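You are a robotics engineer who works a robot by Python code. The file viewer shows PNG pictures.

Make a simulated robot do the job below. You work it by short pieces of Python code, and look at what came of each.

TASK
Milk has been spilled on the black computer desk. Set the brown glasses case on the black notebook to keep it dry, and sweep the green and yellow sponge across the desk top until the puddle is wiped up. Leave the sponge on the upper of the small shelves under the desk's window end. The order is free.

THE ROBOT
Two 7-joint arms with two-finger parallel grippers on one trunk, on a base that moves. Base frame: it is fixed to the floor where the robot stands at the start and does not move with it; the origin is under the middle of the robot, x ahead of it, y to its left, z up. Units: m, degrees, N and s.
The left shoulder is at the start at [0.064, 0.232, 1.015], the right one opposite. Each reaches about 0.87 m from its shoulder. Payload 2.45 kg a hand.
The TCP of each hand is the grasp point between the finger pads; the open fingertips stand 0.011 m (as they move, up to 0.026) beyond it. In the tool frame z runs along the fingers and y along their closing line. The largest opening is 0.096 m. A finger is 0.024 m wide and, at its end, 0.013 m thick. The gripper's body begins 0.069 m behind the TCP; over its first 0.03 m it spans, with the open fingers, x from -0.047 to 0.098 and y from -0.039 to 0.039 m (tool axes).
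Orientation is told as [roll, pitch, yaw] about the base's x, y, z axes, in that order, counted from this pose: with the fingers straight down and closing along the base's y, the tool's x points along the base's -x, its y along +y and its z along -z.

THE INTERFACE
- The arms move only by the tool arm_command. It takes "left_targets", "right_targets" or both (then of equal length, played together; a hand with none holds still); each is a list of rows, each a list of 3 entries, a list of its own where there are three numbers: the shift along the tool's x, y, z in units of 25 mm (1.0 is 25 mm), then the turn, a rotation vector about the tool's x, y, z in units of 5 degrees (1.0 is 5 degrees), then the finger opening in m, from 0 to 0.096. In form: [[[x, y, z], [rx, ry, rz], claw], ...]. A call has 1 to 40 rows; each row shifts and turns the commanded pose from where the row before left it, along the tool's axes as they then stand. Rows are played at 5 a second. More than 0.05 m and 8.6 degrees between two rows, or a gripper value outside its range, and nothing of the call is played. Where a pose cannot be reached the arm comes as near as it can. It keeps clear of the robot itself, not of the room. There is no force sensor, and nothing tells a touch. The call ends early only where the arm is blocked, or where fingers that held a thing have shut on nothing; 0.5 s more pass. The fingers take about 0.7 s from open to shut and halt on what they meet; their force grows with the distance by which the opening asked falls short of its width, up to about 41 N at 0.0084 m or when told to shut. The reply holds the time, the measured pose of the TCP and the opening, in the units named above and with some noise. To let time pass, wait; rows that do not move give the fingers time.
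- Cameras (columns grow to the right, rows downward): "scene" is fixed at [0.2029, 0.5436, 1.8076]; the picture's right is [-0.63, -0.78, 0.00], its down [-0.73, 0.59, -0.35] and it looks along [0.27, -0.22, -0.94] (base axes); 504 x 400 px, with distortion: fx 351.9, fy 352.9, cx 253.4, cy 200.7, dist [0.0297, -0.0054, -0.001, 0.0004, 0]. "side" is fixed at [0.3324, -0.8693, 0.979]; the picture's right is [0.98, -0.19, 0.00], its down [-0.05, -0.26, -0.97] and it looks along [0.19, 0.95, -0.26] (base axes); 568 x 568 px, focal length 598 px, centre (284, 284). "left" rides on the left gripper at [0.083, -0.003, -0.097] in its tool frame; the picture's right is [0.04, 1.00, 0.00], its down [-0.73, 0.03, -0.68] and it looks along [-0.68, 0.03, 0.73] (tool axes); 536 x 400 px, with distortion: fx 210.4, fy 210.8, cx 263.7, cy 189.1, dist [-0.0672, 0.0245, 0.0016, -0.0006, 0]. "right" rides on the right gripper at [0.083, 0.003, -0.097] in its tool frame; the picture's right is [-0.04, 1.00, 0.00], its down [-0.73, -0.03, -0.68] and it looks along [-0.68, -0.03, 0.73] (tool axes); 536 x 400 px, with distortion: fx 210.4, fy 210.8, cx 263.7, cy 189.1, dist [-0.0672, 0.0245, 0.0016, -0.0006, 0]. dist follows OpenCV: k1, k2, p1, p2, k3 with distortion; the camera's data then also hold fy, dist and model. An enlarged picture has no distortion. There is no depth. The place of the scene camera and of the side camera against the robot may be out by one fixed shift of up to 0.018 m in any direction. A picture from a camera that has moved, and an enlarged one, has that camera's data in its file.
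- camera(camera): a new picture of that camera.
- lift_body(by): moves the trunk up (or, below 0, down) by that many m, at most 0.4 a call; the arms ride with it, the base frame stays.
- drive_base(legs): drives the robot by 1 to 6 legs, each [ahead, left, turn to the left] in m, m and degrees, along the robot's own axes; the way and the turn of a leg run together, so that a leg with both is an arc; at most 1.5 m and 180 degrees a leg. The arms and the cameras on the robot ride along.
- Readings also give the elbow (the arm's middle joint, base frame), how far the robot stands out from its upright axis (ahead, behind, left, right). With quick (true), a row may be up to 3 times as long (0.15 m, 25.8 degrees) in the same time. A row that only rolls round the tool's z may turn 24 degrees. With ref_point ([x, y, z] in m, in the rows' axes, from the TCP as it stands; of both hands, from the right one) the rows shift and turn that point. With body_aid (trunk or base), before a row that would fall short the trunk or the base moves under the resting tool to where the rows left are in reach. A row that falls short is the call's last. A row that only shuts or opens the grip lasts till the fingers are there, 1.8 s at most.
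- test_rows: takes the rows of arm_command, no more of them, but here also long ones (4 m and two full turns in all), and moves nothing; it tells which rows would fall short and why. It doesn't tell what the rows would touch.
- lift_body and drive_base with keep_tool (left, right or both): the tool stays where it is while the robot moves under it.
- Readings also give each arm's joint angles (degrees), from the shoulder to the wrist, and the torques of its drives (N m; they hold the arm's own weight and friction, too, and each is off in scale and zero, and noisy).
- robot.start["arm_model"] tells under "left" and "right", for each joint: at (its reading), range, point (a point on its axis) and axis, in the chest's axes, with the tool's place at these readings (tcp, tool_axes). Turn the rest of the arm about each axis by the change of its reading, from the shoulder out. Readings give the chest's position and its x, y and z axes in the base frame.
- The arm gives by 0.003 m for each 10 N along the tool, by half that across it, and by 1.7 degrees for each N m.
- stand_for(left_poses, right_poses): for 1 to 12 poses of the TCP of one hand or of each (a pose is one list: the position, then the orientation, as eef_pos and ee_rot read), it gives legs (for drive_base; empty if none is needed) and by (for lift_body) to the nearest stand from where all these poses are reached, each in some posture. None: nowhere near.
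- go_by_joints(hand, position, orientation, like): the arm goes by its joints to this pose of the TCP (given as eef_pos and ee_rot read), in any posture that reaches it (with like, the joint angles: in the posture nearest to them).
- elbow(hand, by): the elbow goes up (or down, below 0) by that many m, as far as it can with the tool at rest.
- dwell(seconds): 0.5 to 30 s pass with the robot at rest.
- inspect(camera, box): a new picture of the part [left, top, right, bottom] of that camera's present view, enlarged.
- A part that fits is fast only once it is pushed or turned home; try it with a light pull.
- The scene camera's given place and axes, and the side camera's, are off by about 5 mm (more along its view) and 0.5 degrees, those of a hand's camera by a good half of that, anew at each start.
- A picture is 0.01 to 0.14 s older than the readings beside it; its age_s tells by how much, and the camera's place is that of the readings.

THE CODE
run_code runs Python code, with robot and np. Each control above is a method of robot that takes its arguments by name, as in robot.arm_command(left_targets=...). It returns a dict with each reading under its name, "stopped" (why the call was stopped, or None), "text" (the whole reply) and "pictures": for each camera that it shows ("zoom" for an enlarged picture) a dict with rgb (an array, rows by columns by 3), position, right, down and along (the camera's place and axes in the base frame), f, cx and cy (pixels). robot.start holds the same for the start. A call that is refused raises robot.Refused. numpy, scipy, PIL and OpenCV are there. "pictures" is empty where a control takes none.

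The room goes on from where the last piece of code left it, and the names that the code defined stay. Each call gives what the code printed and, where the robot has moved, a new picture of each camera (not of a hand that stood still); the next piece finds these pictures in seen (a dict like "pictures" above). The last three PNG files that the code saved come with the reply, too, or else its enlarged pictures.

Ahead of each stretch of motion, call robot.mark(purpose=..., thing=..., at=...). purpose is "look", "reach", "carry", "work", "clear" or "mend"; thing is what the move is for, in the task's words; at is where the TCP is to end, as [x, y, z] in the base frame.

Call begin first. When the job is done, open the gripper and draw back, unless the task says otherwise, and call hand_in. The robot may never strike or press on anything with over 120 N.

Request:
begin()

```text
The code runs in /workdir/runs/start0.
clock: 0.0
left_eef_pos: [0.5061, 0.4066, 0.9965]
left_ee_rot: [0.0, 0.1, 0.0]
left_grip_width: 0.0959
left_joint angles: [116.8, 62.6, -77.4, 90.2, 97.4, -115.3, 30.0]
left_joint torques: [16.05, -2.45, 7.5, -0.02, 0.18, 0.03, -0.08]
left_elbow: [0.2422, 0.5229, 1.0693]
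right_eef_pos: [0.4022, -0.4293, 0.9905]
right_ee_rot: [0.1, 0.0, 0.0]
right_grip_width: 0.0959
right_joint angles: [4.5, 109.8, 25.6, 110.0, 114.6, -98.4, 27.7]
right_joint torques: [10.11, 14.52, 8.83, -1.85, -0.09, 0.07, -0.02]
right_elbow: [0.1079, -0.5533, 1.1399]
trunk travel left (down, up): [-0.186, 0.381]
robot x, y, heading: [-0.0024, 0.0011, -0.0]
stands out: [0.559, 0.275, 0.593, 0.628]
chest position: [0.0483, -0.0004, 1.0182]
chest axes: [[0.9769, 0.0, -0.2139], [0.0, 1.0, 0.0001], [0.2139, -0.0001, 0.9769]]
at 0 s; pictures: scene, right, left, side
```

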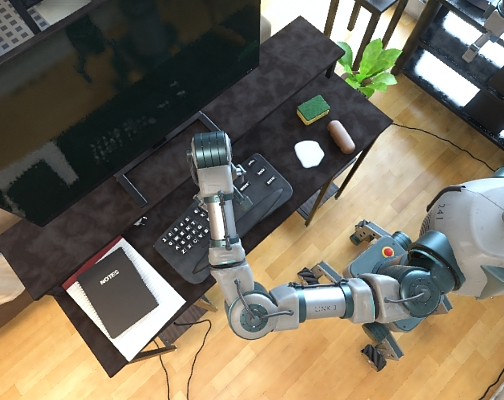

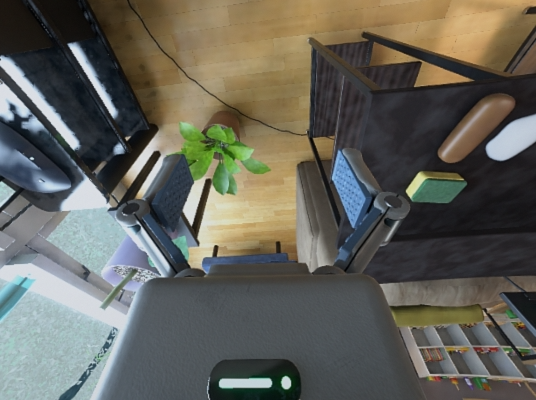

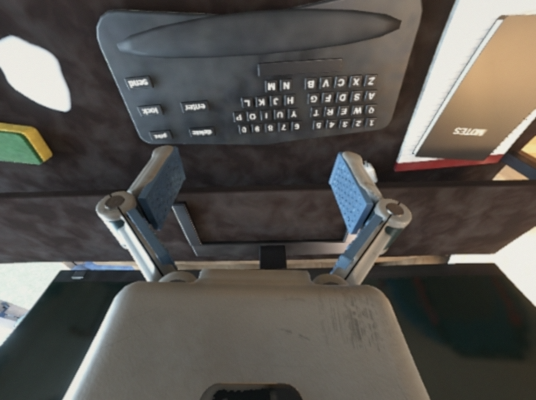

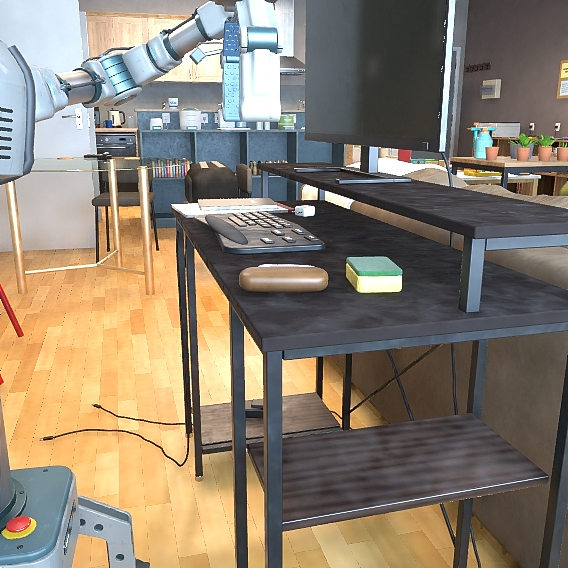

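```python
import json
S=robot.start
print(S.keys())
print(S['arm_model'])
for k,p in S['pictures'].items():
    print(k,{a:(b if a!='rgb' else b.shape) for a,b in p.items()})
from PIL import Image
def save(rgb,name,sc=1):
    im=Image.fromarray(np.asarray(rgb).astype(np.uint8))
    if sc!=1: im=im.resize((int(im.width*sc),int(im.height*sc)),Image.LANCZOS)
    im.save(name)
z1=robot.inspect(camera='scene',box=[270,60,410,200])['pictures']['zoom']
z2=robot.inspect(camera='side',box=[220,220,420,340])['pictures']['zoom']
z3=robot.inspect(camera='scene',box=[40,220,220,390])['pictures']['zoom']
for z in (z1,z2,z3): print({a:(b if a!='rgb' else b.shape) for a,b in z.items()})
```

```text
dict_keys(['stopped', 'text', 'clock', 'left_eef_pos', 'left_ee_rot', 'left_grip_width', 'left_joint angles', 'left_joint torques', 'left_elbow', 'right_eef_pos', 'right_ee_rot', 'right_grip_width', 'right_joint angles', 'right_joint torques', 'right_elbow', 'trunk travel left (down, up)', 'robot x, y, heading', 'stands out', 'chest position', 'chest axes', 'pictures', 'arm_model'])
{'left': {'at': [116.82, 62.57, -77.43, 90.17, 97.41, -115.32, 30.01], 'range': [[-66.0, 170.0], [-23.0, 147.0], [-147.0, 147.0], [2.0, 144.0], [-164.0, 164.0], [-115.0, 115.0], [-172.0, 172.0]], 'point': [[0.0155, 0.1615, 0.0005], [0.0155, 0.2325, 0.0005], [0.0577, 0.3239, 0.0221], [0.1768, 0.5235, 0.0903], [0.2573, 0.5046, 0.1563], [0.4019, 0.4072, 0.2828], [0.4139, 0.4072, 0.2291]], 'axis': [[0.0, -1.0, 0.0001], [-0.4549, 0.0001, 0.8905], [-0.4103, -0.8876, -0.2095], [0.6161, -0.1004, -0.7813], [-0.6712, 0.4523, -0.5874], [-0.4883, -0.8659, -0.1087], [-0.2172, 0.0, 0.9761]], 'slides': [False, False, False, False, False, False, False], 'tcp': [0.4468, 0.4072, 0.0811], 'tool_axes': [[-0.9761, 0.0002, -0.2172], [0.0002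, 1.0, 0.0001], [0.2172, 0.0, -0.9761]]}, 'right': {'at': [4.48, 109.79, 25.6, 110.02, 114.62, -98.41, 27.67], 'range': [[-66.0, 170.0], [-23.0, 147.0], [-147.0, 147.0], [2.0, 144.0], [-164.0, 164.0], [-115.0, 115.0], [-172.0, 172.0]], 'point': [[0.0155, -0.1613, 0.0006], [0.0155, -0.2323, 0.0006], [0.0126, -0.3291, 0.0353], [0.0322, -0.5507, 0.131], [0.1238, -0.5295, 0.1796], [0.301, -0.4305, 0.2517], [0.3131, -0.4304, 0.198]], 'axis': [[0.0, -1.0, 0.0001], [-0.9966, 0.0, -0.0824], [-0.0279, -0.9409, 0.3375], [-0.5005, 0.3055, 0.8101], [0.8226, 0.4596, 0.3349], [0.454, -0.8854, 0.1], [0.2184, 0.0018, -0.9758]], 'slides': [False, False, False, False, False, False, False], 'tcp': [0.3462, -0.4301, 0.0501], 'tool_axes': [[-0.9759, -0.0005, -0.2184], [-0.0008, 1.0, 0.0017], [0.2184, 0.0018, -0.9758]]}}
scene {'position': array([0.2029, 0.5436, 1.8076]), 'right': array([-0.6253, -0.7804,  0.    ]), 'down': array([-0.7321,  0.5867, -0.3462]), 'along': array([ 0.2701, -0.2165, -0.9382]), 'f': 351.9, 'cx': 253.4, 'cy': 200.7, 'fy': 352.9, 'dist': array([ 0.0297, -0.0054, -0.001 ,  0.0004,  0.    ]), 'model': 'radial', 'age_s': 0.106, 'rgb': (400, 504, 3)}
right {'position': array([ 0.3175, -0.4268,  1.0874]), 'right': array([0.0403, 0.9992, 0.0029]), 'down': array([ 0.7332, -0.0316,  0.6792]), 'along': array([ 0.6787, -0.0252, -0.7339]), 'f': 210.4, 'cx': 263.7, 'cy': 189.1, 'fy': 210.8, 'dist': array([-0.0672,  0.0245,  0.0016, -0.0006,  0.    ]), 'model': 'radial', 'age_s': 0.105, 'rgb': (400, 536, 3)}
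left {'position': array([0.424 , 0.405 , 1.0958]), 'right': array([-4.000e-02,  9.992e-01,  3.000e-04]), 'down': array([0.7339, 0.0291, 0.6786]), 'along': array([ 0.6781,  0.0273, -0.7345]), 'f': 210.4, 'cx': 263.7, 'cy': 189.1, 'fy': 210.8, 'dist': array([-0.0672,  0.0245,  0.0016, -0.0006,  0.    ]), 'model': 'radial', 'age_s': 0.103, 'rgb': (400, 536, 3)}
side {'position': array([ 0.3324, -0.8693,  0.979 ]), 'right': array([ 0.981 , -0.1941,  0.    ]), 'down': array([-0.0505, -0.2551, -0.9656]), 'along': array([ 0.1874,  0.9472, -0.26  ]), 'f': 597.6, 'cx': 284.0, 'cy': 284.0, 'age_s': 0.091, 'rgb': (568, 568, 3)}
{'position': array([0.2029, 0.5436, 1.8076]), 'right': array([-0.6253, -0.7804,  0.    ]), 'down': array([-0.7321,  0.5867, -0.3462]), 'along': array([ 0.2701, -0.2165, -0.9382]), 'f': 1002.8, 'cx': 6.7, 'cy': 397.3, 'age_s': 0.106, 'rgb': (396, 504, 3)}
{'position': array([ 0.3324, -0.8693,  0.979 ]), 'right': array([ 0.981 , -0.1941,  0.    ]), 'down': array([-0.0505, -0.2551, -0.9656]), 'along': array([ 0.1874,  0.9472, -0.26  ]), 'f': 1697.1, 'cx': 181.8, 'cy': 295.4, 'age_s': 0.091, 'rgb': (568, 568, 3)}
{'position': array([0.2029, 0.5436, 1.8076]), 'right': array([-0.6253, -0.7804,  0.    ]), 'down': array([-0.7321,  0.5867, -0.3462]), 'along': array([ 0.2701, -0.2165, -0.9382]), 'f': 826.8, 'cx': 539.3, 'cy': -45.2, 'age_s': 0.106, 'rgb': (396, 504, 3)}
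at 0 s; pictures: 002_zoom.png, 003_zoom.png, 004_zoom.png
```

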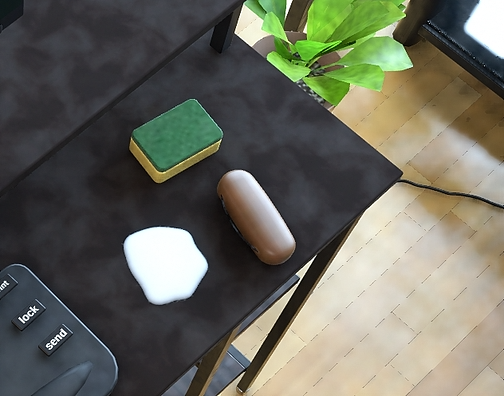

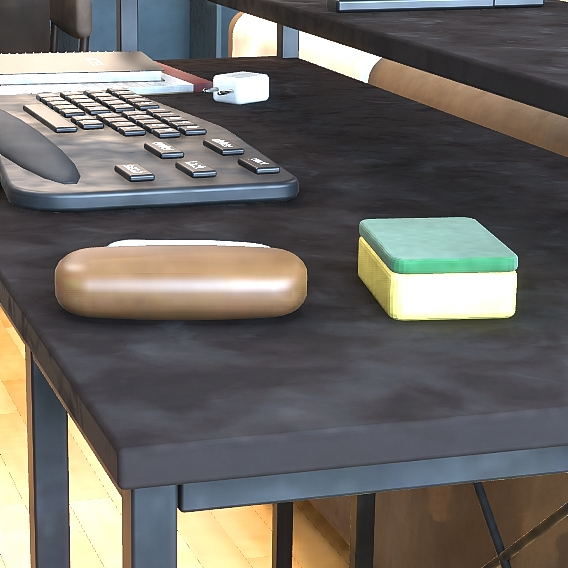

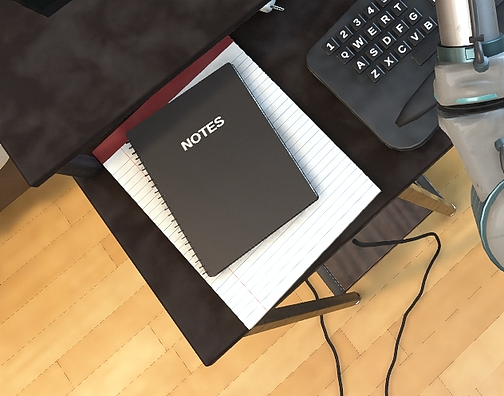

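```python
import cv2
from scipy.spatial.transform import Rotation as Rot
def ray(p,u,v):
    fx=p['f']; fy=p.get('fy',fx)
    if p.get('dist') is not None:
        K=np.array([[fx,0,p['cx']],[0,fy,p['cy']],[0,0,1.]])
        xy=cv2.undistortPointsIter(np.array([[[u,v]]],float),K,np.array(p['dist'],float),None,None,(3,100,1e-9))[0,0]
    else: xy=[(u-p['cx'])/fx,(v-p['cy'])/fy]
    d=np.array(p['right'])*xy[0]+np.array(p['down'])*xy[1]+np.array(p['along'])
    return np.array(p['position'],float),d/np.linalg.norm(d)
def onz(p,u,v,z):
    o,d=ray(p,u,v); return o+d*(z-o[2])/d[2]
def onplane(p,u,v,ax,val):
    o,d=ray(p,u,v); return o+d*(val-o[ax])/d[ax]
def tri(*obs):
    A=np.zeros((3,3));b=np.zeros(3);rs=[]
    for p,u,v in obs:
        o,d=ray(p,u,v);M=np.eye(3)-np.outer(d,d);A+=M;b+=M@o;rs.append((o,M))
    x=np.linalg.solve(A,b)
    return x.round(4),[round(float(np.linalg.norm(M@(x-o))),4) for o,M in rs]
def proj(p,X):
    X=np.array(X,float)-p['position']
    c=np.array([X@p['right'],X@p['down'],X@p['along']])
    fx=p['f']; fy=p.get('fy',fx)
    K=np.array([[fx,0,p['cx']],[0,fy,p['cy']],[0,0,1.]])
    d=np.array(p['dist'],float) if p.get('dist') is not None else np.zeros(5)
    return cv2.projectPoints(c.reshape(1,3),np.zeros(3),np.zeros(3),K,d)[0].ravel()
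np.set_printoptions(precision=4,suppress=True)
P0=S['pictures']
z4=robot.inspect(camera='right',box=[356,70,536,220])['pictures']['zoom']
z5=robot.inspect(camera='right',box=[290,15,450,155])['pictures']['zoom']
z6=robot.inspect(camera='side',box=[220,320,568,568])['pictures']['zoom']
```

```text
at 0 s; pictures: 005_zoom.png, 006_zoom.png, 007_zoom.png
```

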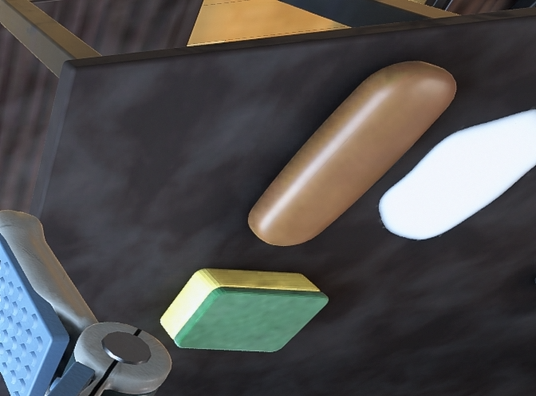

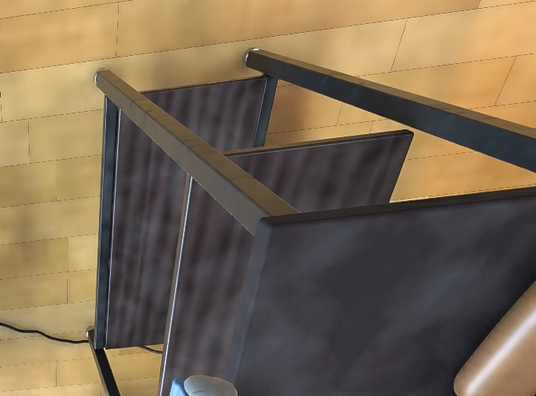

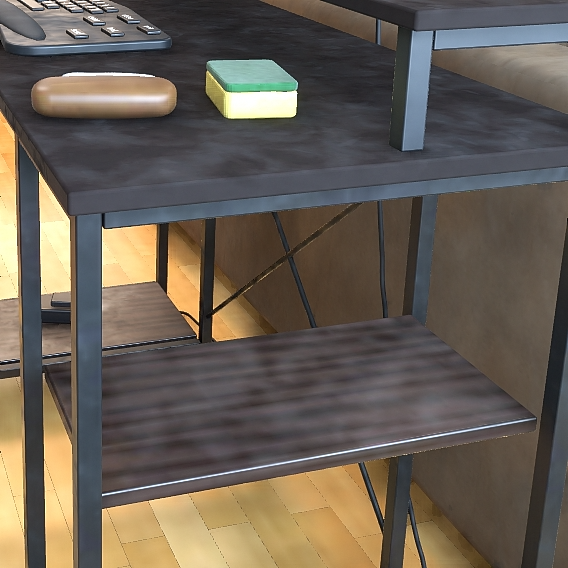

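```python
print('corner',tri((z1,402,172),(z2,118,449),(z4,66,61)), tri((z2,118,449),(z4,66,61)),tri((z1,402,172),(z4,66,61)),tri((z1,402,172),(z2,118,449)))
for n,a,b,c in [('A',(130,133),(473,217),(276,353)),('B',(193,97),(519,256),(173,347)),('C',(225,136),(392,260),(216,288)),('D',(160,173),(358,220),(331,294))]:
    print(n,tri((z1,*a),(z2,*b),(z4,*c)),tri((z2,*b),(z4,*c)),tri((z1,*a),(z4,*c)))
z7=robot.inspect(camera='left',box=[0,20,160,180])['pictures']['zoom']
z8=robot.inspect(camera='left',box=[356,0,536,190])['pictures']['zoom']
z9=robot.inspect(camera='side',box=[160,170,330,260])['pictures']['zoom']
```

```text
corner (array([ 0.4299, -0.263 ,  0.7511]), [0.0041, 0.0029, 0.0029]) (array([ 0.4268, -0.2673,  0.7545]), [0.0, 0.0]) (array([ 0.4319, -0.2638,  0.7474]), [0.0027, 0.0027]) (array([ 0.4306, -0.2601,  0.7524]), [0.0029, 0.0029])
A (array([ 0.6658, -0.0222,  0.7803]), [0.0051, 0.0054, 0.0039]) (array([ 0.6553, -0.0362,  0.7857]), [0.0008, 0.0008]) (array([ 0.6701, -0.0233,  0.7769]), [0.0027, 0.0027])
B (array([ 0.6545, -0.1151,  0.7817]), [0.0065, 0.0055, 0.0043]) (array([ 0.6446, -0.1254,  0.786 ]), [0.0004, 0.0004]) (array([ 0.6591, -0.1164,  0.7782]), [0.004, 0.004])
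C (array([ 0.5909, -0.1096,  0.7802]), [0.0052, 0.005, 0.0044]) (array([ 0.5821, -0.1215,  0.7859]), [0.0001, 0.0001]) (array([ 0.5948, -0.1107,  0.776 ]), [0.0031, 0.0031])
D (array([ 0.6024, -0.0149,  0.7785]), [0.0047, 0.005, 0.0046]) (array([ 0.5928, -0.0308,  0.785 ]), [0.0001, 0.0001]) (array([ 0.6061, -0.0157,  0.7742]), [0.0028, 0.0028])
at 0 s; pictures: 008_zoom.png, 009_zoom.png, 010_zoom.png
```

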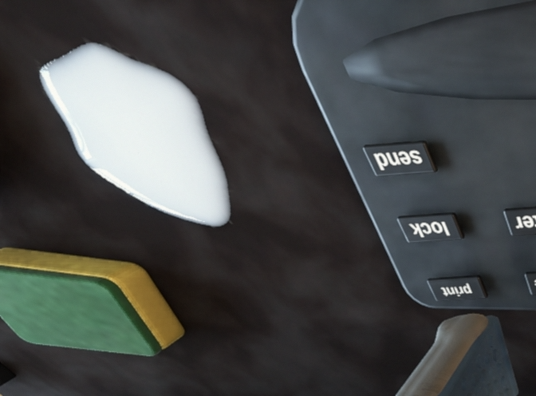

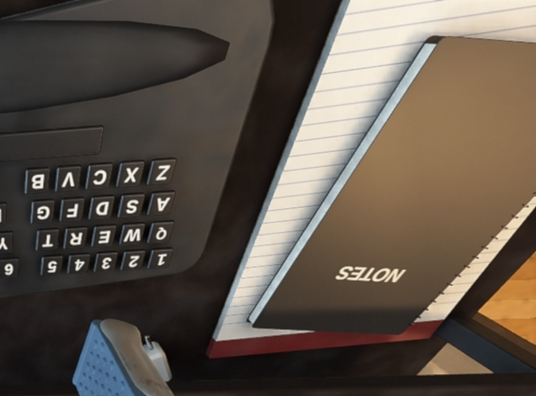

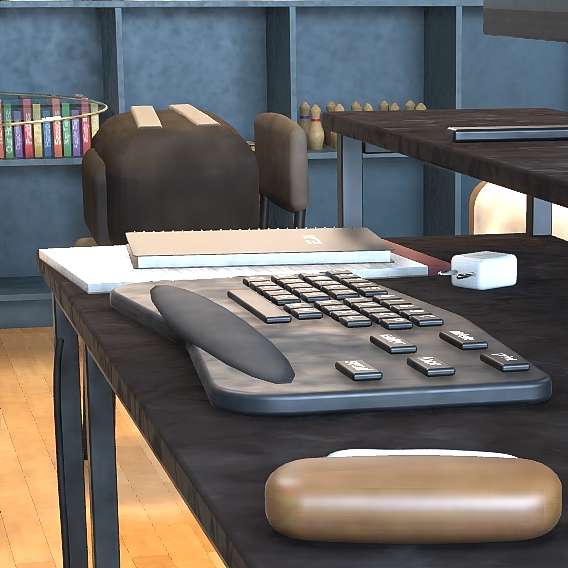

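```python
from scipy.optimize import least_squares
cam_of={}
def reg(p,n): p['cam']=n; return p
for z in (z1,z3,P0['scene']): reg(z,'scene')
for z in (z2,z6,z9,P0['side']): reg(z,'side')
for z in (z4,z5,P0['right']): reg(z,'right')
for z in (z7,z8,P0['left']): reg(z,'left')
pts={
'corner':[(z1,402,172),(z2,118,449),(z4,66,61)],
'A':[(z1,130,133),(z2,473,217),(z4,276,353),(z7,161,355)],
'B':[(z1,193,97),(z2,519,256),(z4,173,347),(z7,23,342)],
'C':[(z1,225,136),(z2,392,260),(z4,216,288)],
'D':[(z1,160,173),(z2,358,220),(z4,331,294),(z7,112,280)],
'send':[(z1,56,340),(z2,134,170),(z7,397,158)],
'lock':[(z1,29,314),(z2,196,167),(z7,429,228)],
'print':[(z2,258,162),(z7,456,290)],
'nb_nr':[(z3,319,197),(z8,438,37),(z9,132,255)],
'nb_fr':[(z3,229,62),(z8,252,326),(z9,391,249)],
'nb_fl':[(z3,124,134),(z8,403,335),(z9,366,228)],
'nb_nl':[(z3,210,278),(z9,125,232)],
'notes':[(z3,203,133),(z8,371,274),(z9,312,240)],
}
names=['scene','side','right','left']
def corr(p,par):
    i=names.index(p['cam']); t=par[6*i:6*i+3]; r=par[6*i+3:6*i+6]
    R=np.array([p['right'],p['down'],p['along']]).T
    q=dict(p); q['position']=np.array(p['position'])+R@t+(par[24:27] if i<2 else 0)
    R2=R@Rot.from_rotvec(r).as_matrix()
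    q['right'],q['down'],q['along']=R2.T
    return q
def ba(pts):
    ks=list(pts)
    x0=np.concatenate([np.zeros(27)]+[tri(*pts[k])[0] for k in ks])
    sig=np.array(([.005,.005,.008]+[np.radians(.4)]*3)*2+([.002]*3+[np.radians(.25)]*3)*2+[.008]*3)
    def f(x):
        r=[x[:27]/sig]
        for j,k in enumerate(ks):
            for p,u,v in pts[k]:
                r.append((proj(corr(p,x[:27]),x[27+3*j:30+3*j])-[u,v])/1.5)
        return np.concatenate(r)
    s=least_squares(f,x0,x_scale=0.01)
    print('cost',s.cost); print(s.x[:24].reshape(4,6),s.x[24:27])
    out={k:s.x[27+3*j:30+3*j] for j,k in enumerate(ks)}
    for k in ks: print(k,out[k],[ (proj(corr(p,s.x[:27]),out[k])-[u,v]).round(1).tolist() for p,u,v in pts[k]])
    return s.x[:27],out
PAR,X=ba(pts)
C=lambda p: corr(p,PAR)
```

```text
cost 8.026353641078977
[[-0.0008  0.0008  0.0013 -0.0046 -0.0028 -0.0004]
 [ 0.0006  0.0021 -0.0067  0.0007  0.0038 -0.005 ]
 [ 0.0007  0.0006  0.0001 -0.0003  0.002  -0.0007]
 [-0.0003 -0.0004 -0.0004  0.0019 -0.0035  0.0013]] [ 0.0001 -0.0054 -0.0054]
corner [ 0.432  -0.2595  0.7414] [[0.4, 0.6], [-0.2, 0.1], [-0.0, 0.6]]
A [ 0.6692 -0.0187  0.7739] [[-0.9, 0.1], [0.1, -0.2], [-0.1, -1.2], [-0.4, 0.6]]
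B [ 0.6577 -0.1128  0.7754] [[0.7, 0.6], [0.4, -1.1], [-0.7, 0.1], [0.6, -1.2]]
C [ 0.5938 -0.1066  0.7738] [[0.4, -0.2], [0.1, 0.4], [0.5, 0.2]]
D [ 0.6056 -0.0106  0.772 ] [[-1.1, 0.1], [-0.4, 1.3], [0.6, 0.3], [-0.8, 1.1]]
send [0.5201 0.2171 0.7603] [[0.6, -1.1], [-0.7, 0.1], [0.5, 0.2]]
lock [0.5638 0.2218 0.7602] [[-0.0, -0.2], [-0.1, 0.0], [0.0, 0.0]]
print [0.6086 0.2272 0.7615] [[0.7, -0.4], [0.1, -0.9]]
nb_nr [0.4244 0.7071 0.7606] [[0.0, -0.9], [0.4, -0.4], [0.6, 0.5]]
nb_fr [0.6324 0.7053 0.7619] [[1.0, 0.8], [0.4, 0.1], [0.9, -0.1]]
nb_fl [0.6375 0.8559 0.761 ] [[-0.3, 0.4], [-0.5, -0.0], [-0.2, -0.3]]
nb_nl [0.4271 0.8582 0.7607] [[-0.2, -0.2], [-0.2, 0.1]]
notes [0.5774 0.7788 0.7611] [[-0.6, 0.4], [-0.8, 0.4], [-0.9, -0.3]]
at 0 s; pictures: none, as the robot has not moved
```

```python
ZD=0.741
def ortho(p,z,xr,yr,res=0.001,grid=0.05):
    xs=np.arange(xr[1],xr[0],-res); ys=np.arange(yr[1],yr[0],-res)
    Xg,Yg=np.meshgrid(xs,ys,indexing='ij')
    W=np.stack([Xg,Yg,np.full_like(Xg,z)],-1)-p['position']
    c=np.stack([W@p['right'],W@p['down'],W@p['along']],-1).reshape(-1,3)
    fx=p['f']; fy=p.get('fy',fx)
    K=np.array([[fx,0,p['cx']],[0,fy,p['cy']],[0,0,1.]])
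    d=np.array(p['dist'],float) if p.get('dist') is not None else np.zeros(5)
    uv=cv2.projectPoints(c,np.zeros(3),np.zeros(3),K,d)[0].reshape(len(xs),len(ys),2).astype(np.float32)
    im=cv2.remap(np.ascontiguousarray(p['rgb']).astype(np.uint8),uv[...,0],uv[...,1],cv2.INTER_CUBIC)
    if grid:
        for x in np.arange(np.ceil(xr[0]/grid)*grid,xr[1],grid):
            r=int(round((xr[1]-x)/res)); cv2.line(im,(0,r),(im.shape[1],r),(0,160,255),1); cv2.putText(im,'%.2f'%x,(2,r-2),0,0.4,(255,80,80),1)
        for y in np.arange(np.ceil(yr[0]/grid)*grid,yr[1],grid):
            r=int(round((yr[1]-y)/res)); cv2.line(im,(r,0),(r,im.shape[0]),(0,160,255),1); cv2.putText(im,'%.2f'%y,(r+2,12),0,0.4,(255,80,80),1)
    return im
save(ortho(C(z1),ZD,(0.38,0.78),(-0.3,0.25),0.0006),'o1.png')
save(ortho(C(P0['scene']),ZD,(0.3,1.1),(-0.4,1.1),0.0015,0.1),'o2.png')
print('shelf near -y',tri((C(z6),102,494),(C(z5),190,178)))
print('shelf near +y',tri((C(z6),45,366),(C(z5),414,132)))
za=reg(robot.inspect(camera='scene',box=[260,0,420,130])['pictures']['zoom'],'scene')
save(za['rgb'],'za.png',2)
```

```text
shelf near -y (array([ 0.474 , -0.211 ,  0.4632]), [0.0072, 0.0072])
shelf near +y (array([ 0.4498, -0.0019,  0.4608]), [0.0003, 0.0003])
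at 0 s; pictures: o1.png, o2.png, za.png
```

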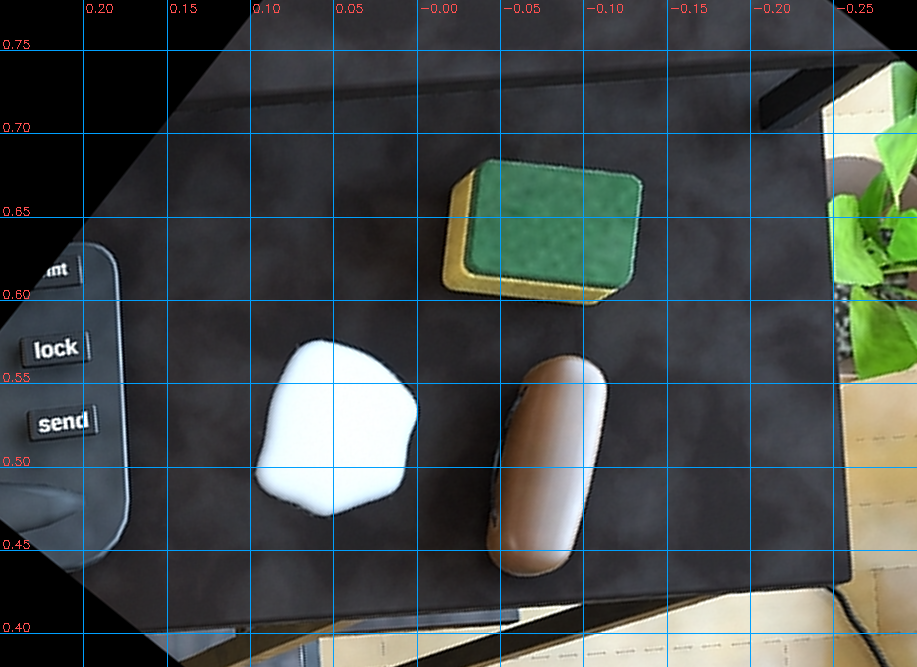

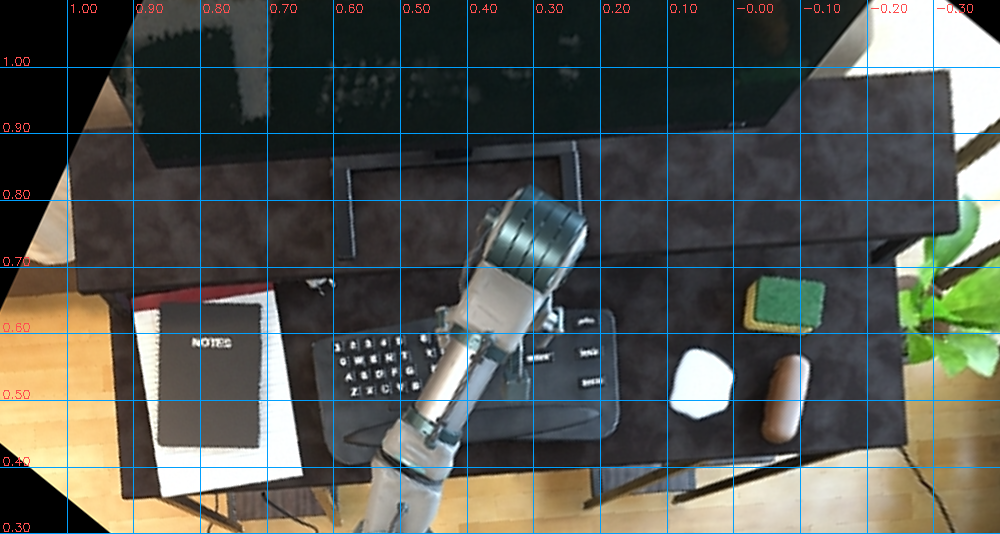

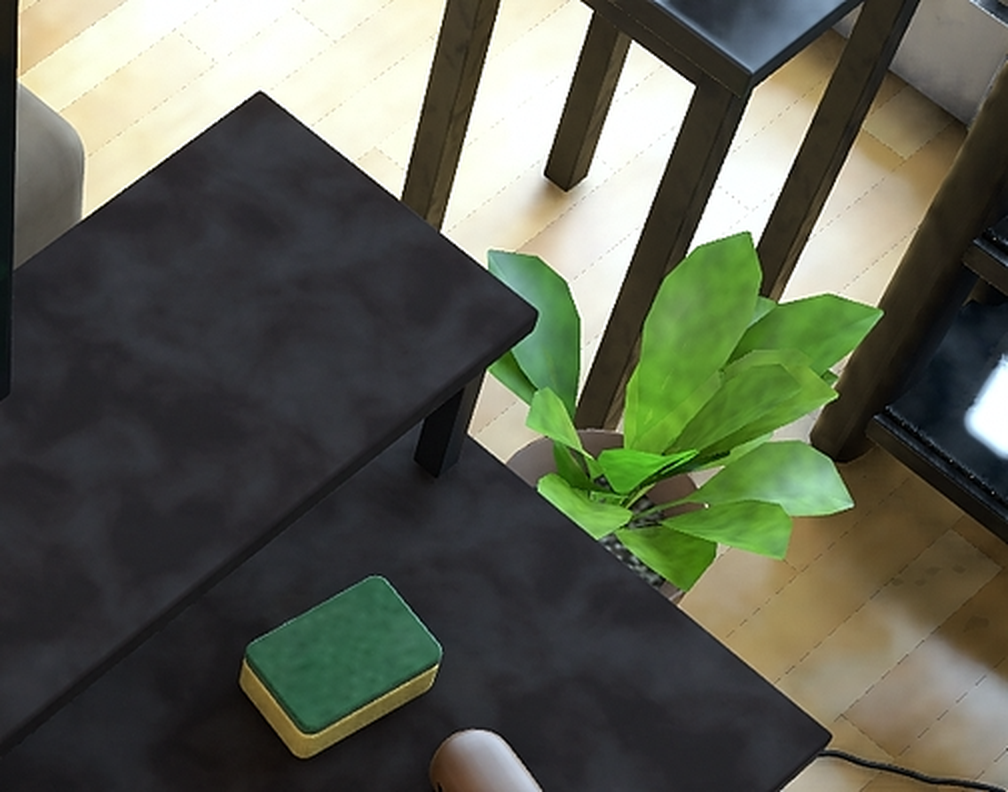

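```python
print('riser corner',tri((C(za),269,156),(C(z6),415,12)))
zr=tri((C(za),269,156),(C(z6),415,12))[0][2]
print('riser back corner',onz(C(za),130,45,zr),'edge',onz(C(za),0,369,zr), onz(C(z3),30,186,zr), tri((C(z3),30,186),(C(z9),323,113)))
for n,(u,v) in dict(nr=(102,494),nl=(45,366),fl=(411,316),fr=(537,417)).items(): print('shelf',n,onz(C(z6),u,v,0.461))
for n,(u,v) in dict(a=(190,178),b=(163,390),c=(228,152),d=(414,132)).items(): print('shelf z5',n,onz(C(z5),u,v,0.461))
print('feet',onz(C(z5),103,78,0),onz(C(z5),253,57,0),onz(C(z5),92,336,0))
print('monitor corner',tri((C(P0['scene']),259,66),(C(P0['side']),443,152)))
print('desk edge underside',onplane(C(z6),105,213,1,-0.257),onplane(C(z6),105,228,1,-0.255),onplane(C(z6),560,181,1,-0.232))
print('leg',onplane(C(z6),77,300,1,-0.257),onplane(C(z6),102,300,1,-0.256),onplane(C(z6),540,440,1,-0.232))
print('leg2',onplane(C(z6),22,300,0,0.42),onplane(C(z6),42,300,0,0.44))
zb=reg(robot.inspect(camera='scene',box=[285,120,400,240])['pictures']['zoom'],'scene')
save(zb['rgb'],'zb.png',2)
save(P0['right']['rgb'],'r.png',2)
save(P0['scene']['rgb'],'s.png',2)
```

```text
riser corner (array([ 0.6911, -0.2414,  0.8573]), [0.0016, 0.0016])
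riser back corner [ 0.9073 -0.2294  0.8573] edge [0.6669 0.1549 0.8573] [0.612  0.9349 0.8573] (array([0.6125, 0.9357, 0.8554]), [0.0002, 0.0002])
shelf nr [ 0.4671 -0.2105  0.461 ]
shelf nl [ 0.4494 -0.0024  0.461 ]
shelf fl [0.8687 0.0285 0.461 ]
shelf fr [ 0.8849 -0.178   0.461 ]
shelf z5 a [ 0.482  -0.2096  0.461 ]
shelf z5 b [ 0.7358 -0.1882  0.461 ]
shelf z5 c [ 0.4601 -0.1774  0.461 ]
shelf z5 d [ 0.4501 -0.002   0.461 ]
feet [ 0.4528 -0.2206  0.    ] [ 0.4352  0.0093 -0.    ] [ 0.9006 -0.1906  0.    ]
monitor corner (array([0.7851, 0.0556, 0.9278]), [0.0027, 0.0027])
desk edge underside [ 0.4587 -0.257   0.7238] [ 0.4592 -0.255   0.7117] [ 0.8341 -0.232   0.7146]
leg [ 0.4388 -0.257   0.6592] [ 0.4571 -0.256   0.657 ] [ 0.8485 -0.232   0.4771]
leg2 [ 0.42   -0.0694  0.5695] [ 0.44   -0.0571  0.5617]
at 0 s; pictures: zb.png, r.png, s.png
```

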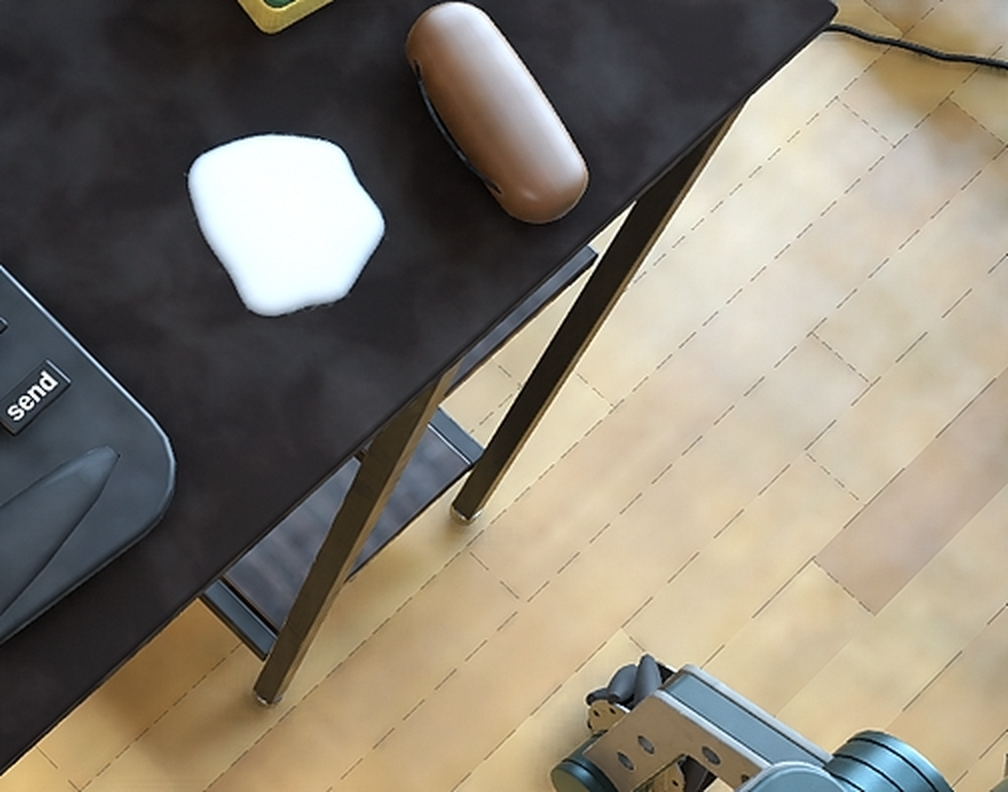

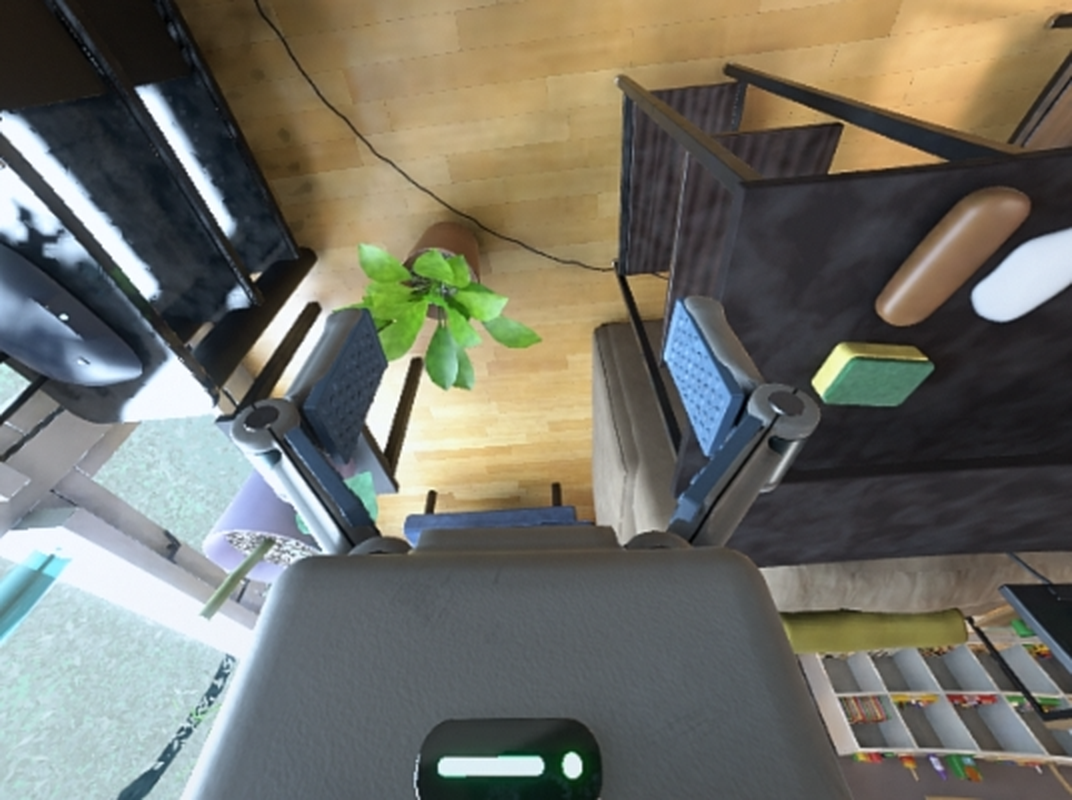

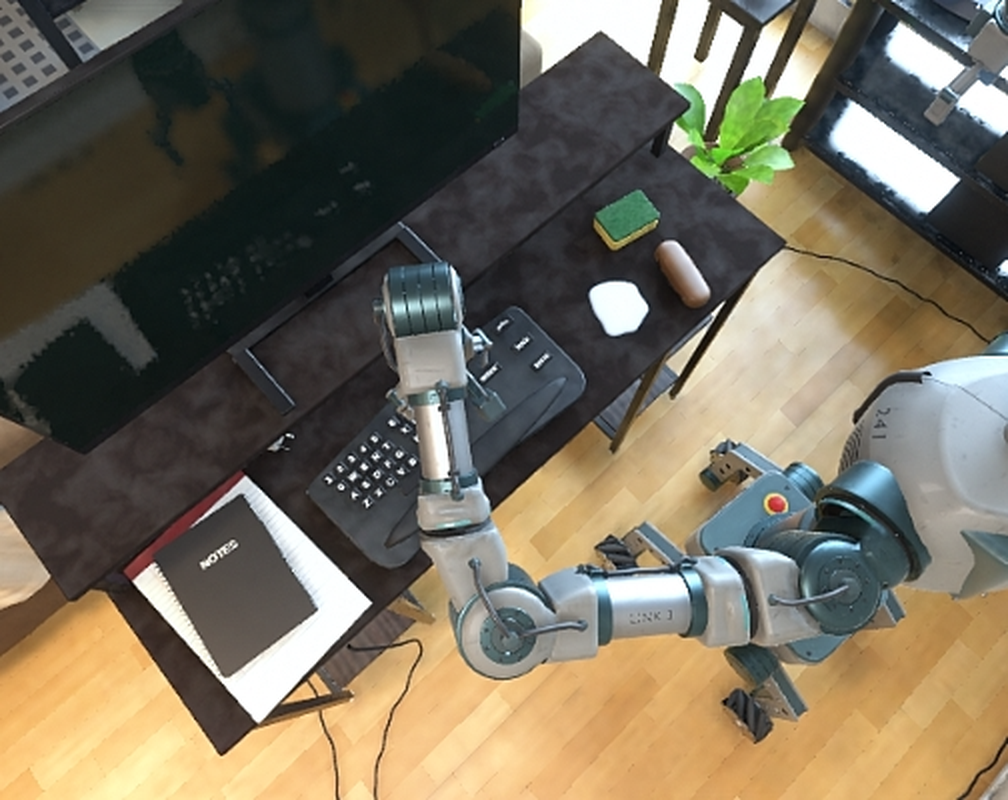

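```python
def brown(p,box):
    im=p['rgb'].astype(int); m=((im[...,0]-im[...,2]>14)&(im[...,0]>70)).astype(np.uint8)
    mm=np.zeros_like(m); cv2.fillPoly(mm,[np.array(box)],1); m*=mm
    m=cv2.morphologyEx(m,cv2.MORPH_OPEN,np.ones((3,3)))
    return cv2.convexHull(np.argwhere(m)[:,::-1].astype(np.int32))[:,0]
H=[(z1,brown(z1,[(210,165),(262,162),(302,240),(280,272),(245,266),(212,205)])),(z2,brown(z2,[(50,244),(315,244),(315,325),(50,325)])),(z4,brown(z4,[(240,215),(385,55),(462,55),(462,110),(310,252),(245,252)]))]
th=np.linspace(0,2*np.pi,24,endpoint=False); Dd=np.stack([np.cos(th),np.sin(th)],1)
def sq(x):
    cx,cy,yaw,a,b,c,e,cz=x
    u,v=np.meshgrid(np.linspace(-np.pi/2,np.pi/2,61),np.linspace(0,2*np.pi,60))
    sp=lambda t,e: np.sign(t)*np.abs(t)**e
    L=np.stack([a*sp(np.sin(u),e),b*sp(np.cos(u),e)*sp(np.cos(v),.85),c*sp(np.cos(u),e)*sp(np.sin(v),.85)],-1).reshape(-1,3)
    return L@Rot.from_euler('z',yaw).as_matrix().T+[cx,cy,cz]
def projn(p,W):
    W=W-p['position']; return np.stack([W@p['right']/(W@p['along'])*p['f']+p['cx'],W@p['down']/(W@p['along'])*p['f']+p['cy']],1)
def f(x):
    W=sq(x); return np.concatenate([(projn(C(p),W)@Dd.T).max(0)-(h@Dd.T).max(0) for p,h in H])
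s=least_squares(f,[0.497,-0.067,-0.2,0.065,0.025,0.017,0.5,0.758],loss='soft_l1',x_scale=[.01,.01,.1,.01,.01,.01,.1,.01],diff_step=1e-3)
print(s.x,np.degrees(s.x[2]),np.abs(s.fun).mean())
zc=reg(robot.inspect(camera='side',box=[170,0,320,150])['pictures']['zoom'],'side')
# finger knuckles in tool frame
pr=P0['right']; Rt=np.diag([-1,1,-1.])
for n,(u,v),xx in [('kn',(133,208),0.014),('kn',(394,202),0.014),('knout',(115,216),0.01),('knout',(411,205),0.01),('tip',(183,156),0.011),('tip',(339,150),0.011),('base',(190,272),0.014),('base',(328,270),0.014),('body',(148,280),0.03),('body',(372,276),0.03)]:
    w=onplane(pr,u,v,0,S['right_eef_pos'][0]-xx); print(n,Rt@(w-S['right_eef_pos']))
```

```text
[ 0.496  -0.0667 -0.2014  0.063   0.0213  0.0184  0.5047  0.7579] -11.539689565999364 2.1273420276108457
kn [ 0.014  -0.0626 -0.0307]
kn [ 0.014   0.0597 -0.0318]
knout [ 0.01   -0.0733 -0.032 ]
knout [ 0.01    0.0703 -0.0305]
tip [ 0.011  -0.0525  0.0168]
tip [0.011  0.048  0.0173]
base [ 0.014  -0.0265 -0.0626]
base [ 0.014   0.0222 -0.063 ]
body [ 0.03   -0.0312 -0.0726]
body [ 0.03    0.029  -0.0727]
at 0 s; pictures: 013_zoom.png
```

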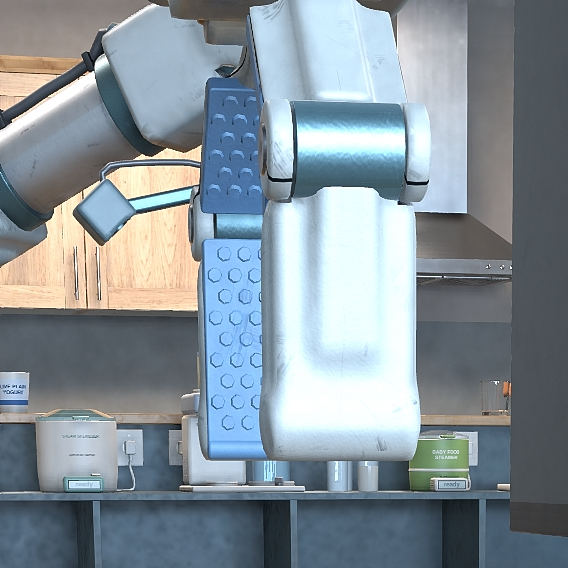

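```python
R0=np.diag([-1,1,-1.])
def RR(rpy): return Rot.from_euler('xyz',rpy,degrees=True).as_matrix()@R0
def EU(R): return Rot.from_matrix(R@R0.T).as_euler('xyz',degrees=True)
print(RR([0,-50,-97]), RR([0,50,-97]))
def sf(**k):
    r=robot.stand_for(**k); print(r['text'])
for pit in (0,-15,-25):
    sf(left_poses=[[0.496,-0.067,0.77,0,pit,-11.5],[0.52,0.78,0.79,0,pit,10],[0.52,0.78,0.86,0,pit,10]])
sf(right_poses=[[0.6316,-0.066,0.771,0,50,-97],[0.52,0.08,0.771,0,50,-90],[0.49,-0.05,0.771,0,50,-90]])
for yaw in (-86,-70,-60):
    sf(right_poses=[[0.6,-0.12,0.491,0,50,yaw],[0.57,-0.36,0.52,0,50,yaw]])
sf(right_poses=[[0.54,-0.11,0.491,0,50,-176]])
```

```text
[[ 0.0783  0.9925 -0.0934]
 [ 0.638  -0.1219 -0.7603]
 [-0.766  -0.     -0.6428]] [[ 0.0783  0.9925  0.0934]
 [ 0.638  -0.1219  0.7603]
 [ 0.766   0.     -0.6428]]
legs: [[0.15, 0.15, 0.0]]
by: 0.0
legs: [[0.15, 0.075, 0.0]]
by: 0.0
legs: [[0.075, 0.15, 0.0]]
by: 0.0
legs: []
by: -0.1
legs: [[0.075, -0.075, 0.0]]
by: -0.1
legs: [[0.15, 0.0, 0.0]]
by: -0.1
legs: [[0.15, -0.075, 0.0]]
by: -0.1
legs: []
by: 0.0
at 0 s; pictures: scene, side
```

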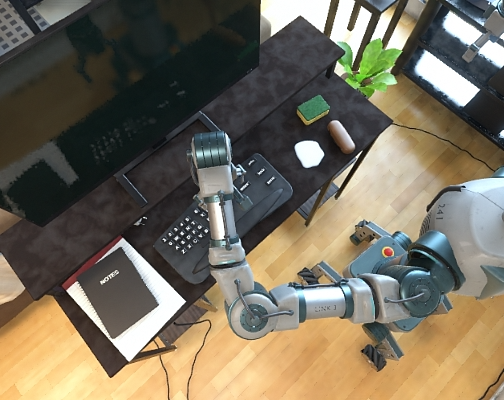

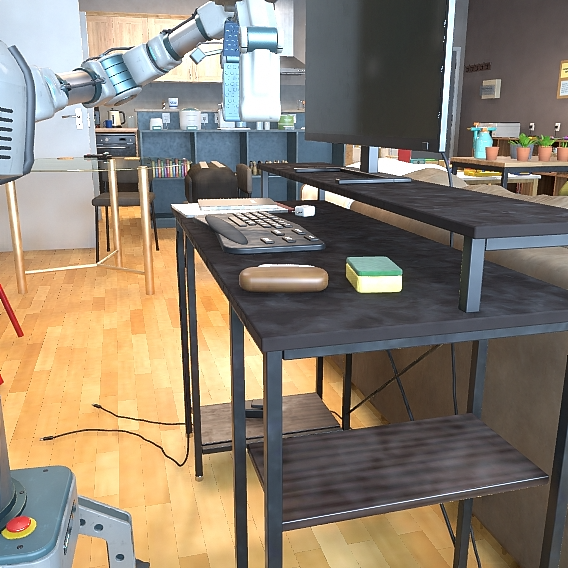

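```python
from scipy.spatial.transform import Slerp
AM=S['arm_model']
def fk(h,q,cp,cR):
    m=AM[h]; R=np.eye(3); t=np.zeros(3); P=[]
    for i in range(7):
        a=np.array(m['axis'][i]); a/=np.linalg.norm(a); p=np.array(m['point'][i]); P.append(R@p+t)
        Ri=Rot.from_rotvec(a*np.radians(q[i]-m['at'][i])).as_matrix()
        t=R@(p-Ri@p)+t; R=R@Ri
    P.append(R@np.array(m['tcp'])+t)
    return np.array(P)@cR.T+cp, cR@R@np.array(m['tool_axes']).T
def chest(st): return np.array(st['chest position']),np.array(st['chest axes']).T
for h in ('left','right'):
    P,R=fk(h,S[h+'_joint angles'],*chest(S)); print(P,EU(R),np.linalg.norm(np.diff(P[[1,3,5,7]],axis=0),axis=1))
def mkrows(p0,Rr0,g0,wps,step=0.04,rstep=7.5):
    rows=[];p=np.array(p0,float);R=Rr0;g=g0
    for w in wps:
        p1=np.array(w[0],float); R1=RR(w[1]) if np.ndim(w[1])==1 else w[1]; g1=w[2]; stp=w[3] if len(w)>3 else step
        rv=Rot.from_matrix(R.T@R1).as_rotvec()
        n=int(max(1,np.ceil(np.linalg.norm(p1-p)/stp-1e-6),np.ceil(np.degrees(np.linalg.norm(rv))/rstep-1e-6)))
        d=(p1-p)/n
        for i in range(n):
            rows.append([(R.T@d/0.025).tolist(),(np.degrees(rv)/n/5).tolist(),float(np.clip(g+(g1-g)*(i+1)/n,0,0.096))])
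            R=R@Rot.from_rotvec(rv/n).as_matrix()
        p=p1;g=g1
    return rows
ST=S
def rows_for(h,wps,g0=None,**k):
    return mkrows(ST[h+'_eef_pos'],RR(ST[h+'_ee_rot']),wps[0][2] if g0 is None else g0,wps,**k)
for pit in (0,-15,-25):
  for yw in (5,30):
    r=robot.test_rows(left_targets=rows_for('left',[([0.496,-0.067,0.86],[0,pit,-11.5],.08),([0.496,-0.067,0.77],[0,pit,-11.5],.08),([0.496,-0.067,0.86],[0,pit,-11.5],.08),([0.52,0.78,0.84],[0,pit,yw],.08),([0.52,0.78,0.79],[0,pit,yw],.08)],step=0.08))
    print(pit,yw,r['text'])
```

```text
[[0.0635 0.1611 1.0154]
 [0.0635 0.2321 1.0154]
 [0.1094 0.3235 1.0275]
 [0.2402 0.5232 1.0686]
 [0.3329 0.5043 1.1158]
 [0.5012 0.4069 1.2085]
 [0.5015 0.4069 1.1535]
 [0.5021 0.4069 1.0019]] [-0.0028 -0.226  -0.0196] [0.3446 0.3182 0.2066]
[[ 0.0636 -0.1617  1.0155]
 [ 0.0636 -0.2327  1.0154]
 [ 0.0681 -0.3295  1.05  ]
 [ 0.1077 -0.5511  1.1393]
 [ 0.2076 -0.5299  1.1672]
 [ 0.3962 -0.431   1.1999]
 [ 0.3965 -0.4309  1.1448]
 [ 0.3974 -0.4306  0.9932]] [ 0.0933 -0.3089 -0.0242] [0.3445 0.3182 0.2066]
0 5 left hand would fall short: row 22, 23 (row 22: the arm is stretched; short by 0.067 m and 2.0 degrees; no clear posture reaches the last pose from here; it does with the base 0.071 m ahead and 0.071 to the left; it does with the tool turned by [23.0, -19.0, 0.0] degrees about the base axes; with body_aid the robot looks for a place from which the rows are in reach)
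0 30 left hand would fall short: row 22, 23 (row 22: the arm is stretched; short by 0.066 m and 3.0 degrees; no clear posture reaches the last pose from here; it does with the base 0.071 m ahead and 0.071 to the left; with body_aid the robot looks for a place from which the rows are in reach)
-15 5 left hand would fall short: row 22, 23 (row 22: the arm is stretched; short by 0.017 m and 0.0 degrees; the last pose is in reach with the trunk moved by -0.1 m; with body_aid the robot looks for a place from which the rows are in reach)
-15 30 every row is in reach
-25 5 every row is in reach
-25 30 every row is in reach
at 0 s; pictures: scene, side
```

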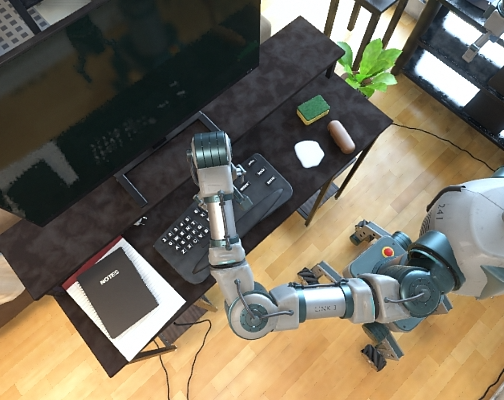

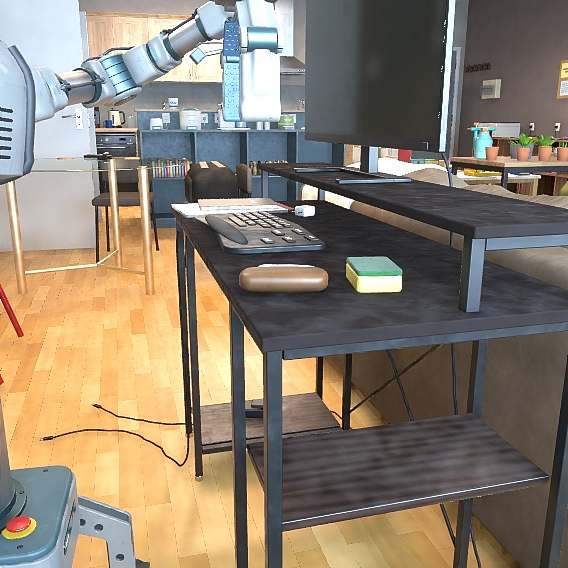

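```python
def swivel(P,h):
    s,e,w=P[1],P[3],P[5]; a=(w-s)/np.linalg.norm(w-s); d=np.array([0,0,-1.]); d-=a*(d@a); d/=np.linalg.norm(d); o=np.cross(d,a)*(1 if h=='right' else -1)
    return np.degrees(np.arctan2((e-s)@o,(e-s)@d))
def ik(h,pos,R,q0,cp,cR,sw=None):
    lo,hi=np.array(AM[h]['range']).T
    def f(q):
        P,Rq=fk(h,q,cp,cR)
        r=[(P[7]-pos)*100,Rot.from_matrix(Rq@R.T).as_rotvec()*20,(q-q0)*1e-4]
        if sw is not None: r.append([(swivel(P,h)-sw)*0.02])
        return np.concatenate(r)
    s=least_squares(f,np.clip(q0,lo+.1,hi-.1),bounds=(lo,hi),max_nfev=60)
    P,_=fk(h,s.x,cp,cR); return s.x,P,np.abs(s.fun[:6]).max()
cp,cR=chest(S); q0=np.array(S['right_joint angles'])
print(swivel(fk('right',q0,cp,cR)[0],'right'))
for sw in (20,50,80,110,130):
    q,P,e=ik('right',np.array([0.6316,-0.066,0.771]),RR([0,50,-97]),q0,cp,cR,sw); print(sw,q.round(0),P[3],P[5],round(e,3),round(swivel(P,'right')))
r=robot.test_rows(right_targets=rows_for('right',[([0.58,-0.16,0.83],[0,50,-97],.08),([0.6316,-0.066,0.771],[0,50,-97],.08),([0.52,-0.066,0.771],[0,50,-90],.08),([0.52,0.09,0.771],[0,50,-90],.08)],step=0.05))
print(r['text'])
sc=C(P0['scene'])
print('black unit foot',onz(sc,395,72,0),onz(C(P0['right']),155,128,0), onz(sc,500,148,0.05))
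print('pot',onz(C(P0['right']),222,125,0),'leaf',tri((C(za),490/2,252/2),(C(P0['right']),270,170)))
print('wheels',onz(sc,357,238,0.06),onz(sc,305,275,0.06),onz(sc,372,357,0.06))
```

```text
95.78246562840597
20 [-66. 147.  53.  83. 164. -31.  98.] [ 0.3618 -0.3993  1.0595] [ 0.588  -0.2291  0.9141] 1.275 121
50 [-66. 147.  53.  83. 164. -31.  98.] [ 0.3618 -0.3993  1.0595] [ 0.588  -0.2291  0.9141] 1.275 121
80 [-66. 147.  53.  83. 164. -31.  98.] [ 0.3618 -0.3993  1.0595] [ 0.588  -0.2291  0.914 ] 1.276 121
110 [-66. 147.  53.  83. 164. -31.  98.] [ 0.3618 -0.3993  1.0595] [ 0.588  -0.2291  0.9139] 1.277 121
130 [-66. 147.  53.  83. 164. -31.  98.] [ 0.3618 -0.3993  1.0594] [ 0.5879 -0.2292  0.9139] 1.278 121
right hand would fall short: row 18, 24, 25 (row 18: joint 1, 2, 5 at its end (1 is at the shoulder); short by 0.027 m and 0.0 degrees; another posture of the arm reaches the last pose; with body_aid the robot looks for a place from which the rows are in reach)
black unit foot [ 0.8301 -1.0805  0.    ] [ 0.8299 -1.0545  0.    ] [ 0.0952 -1.1056  0.05  ]
pot [ 0.8326 -0.6724  0.    ] leaf (array([ 0.8125, -0.4341,  0.5738]), [0.0788, 0.0788])
wheels [ 0.2173 -0.1364  0.06  ] [0.2426 0.1908 0.06  ] [-0.2159  0.1969  0.06  ]
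at 0 s; pictures: scene, side
```

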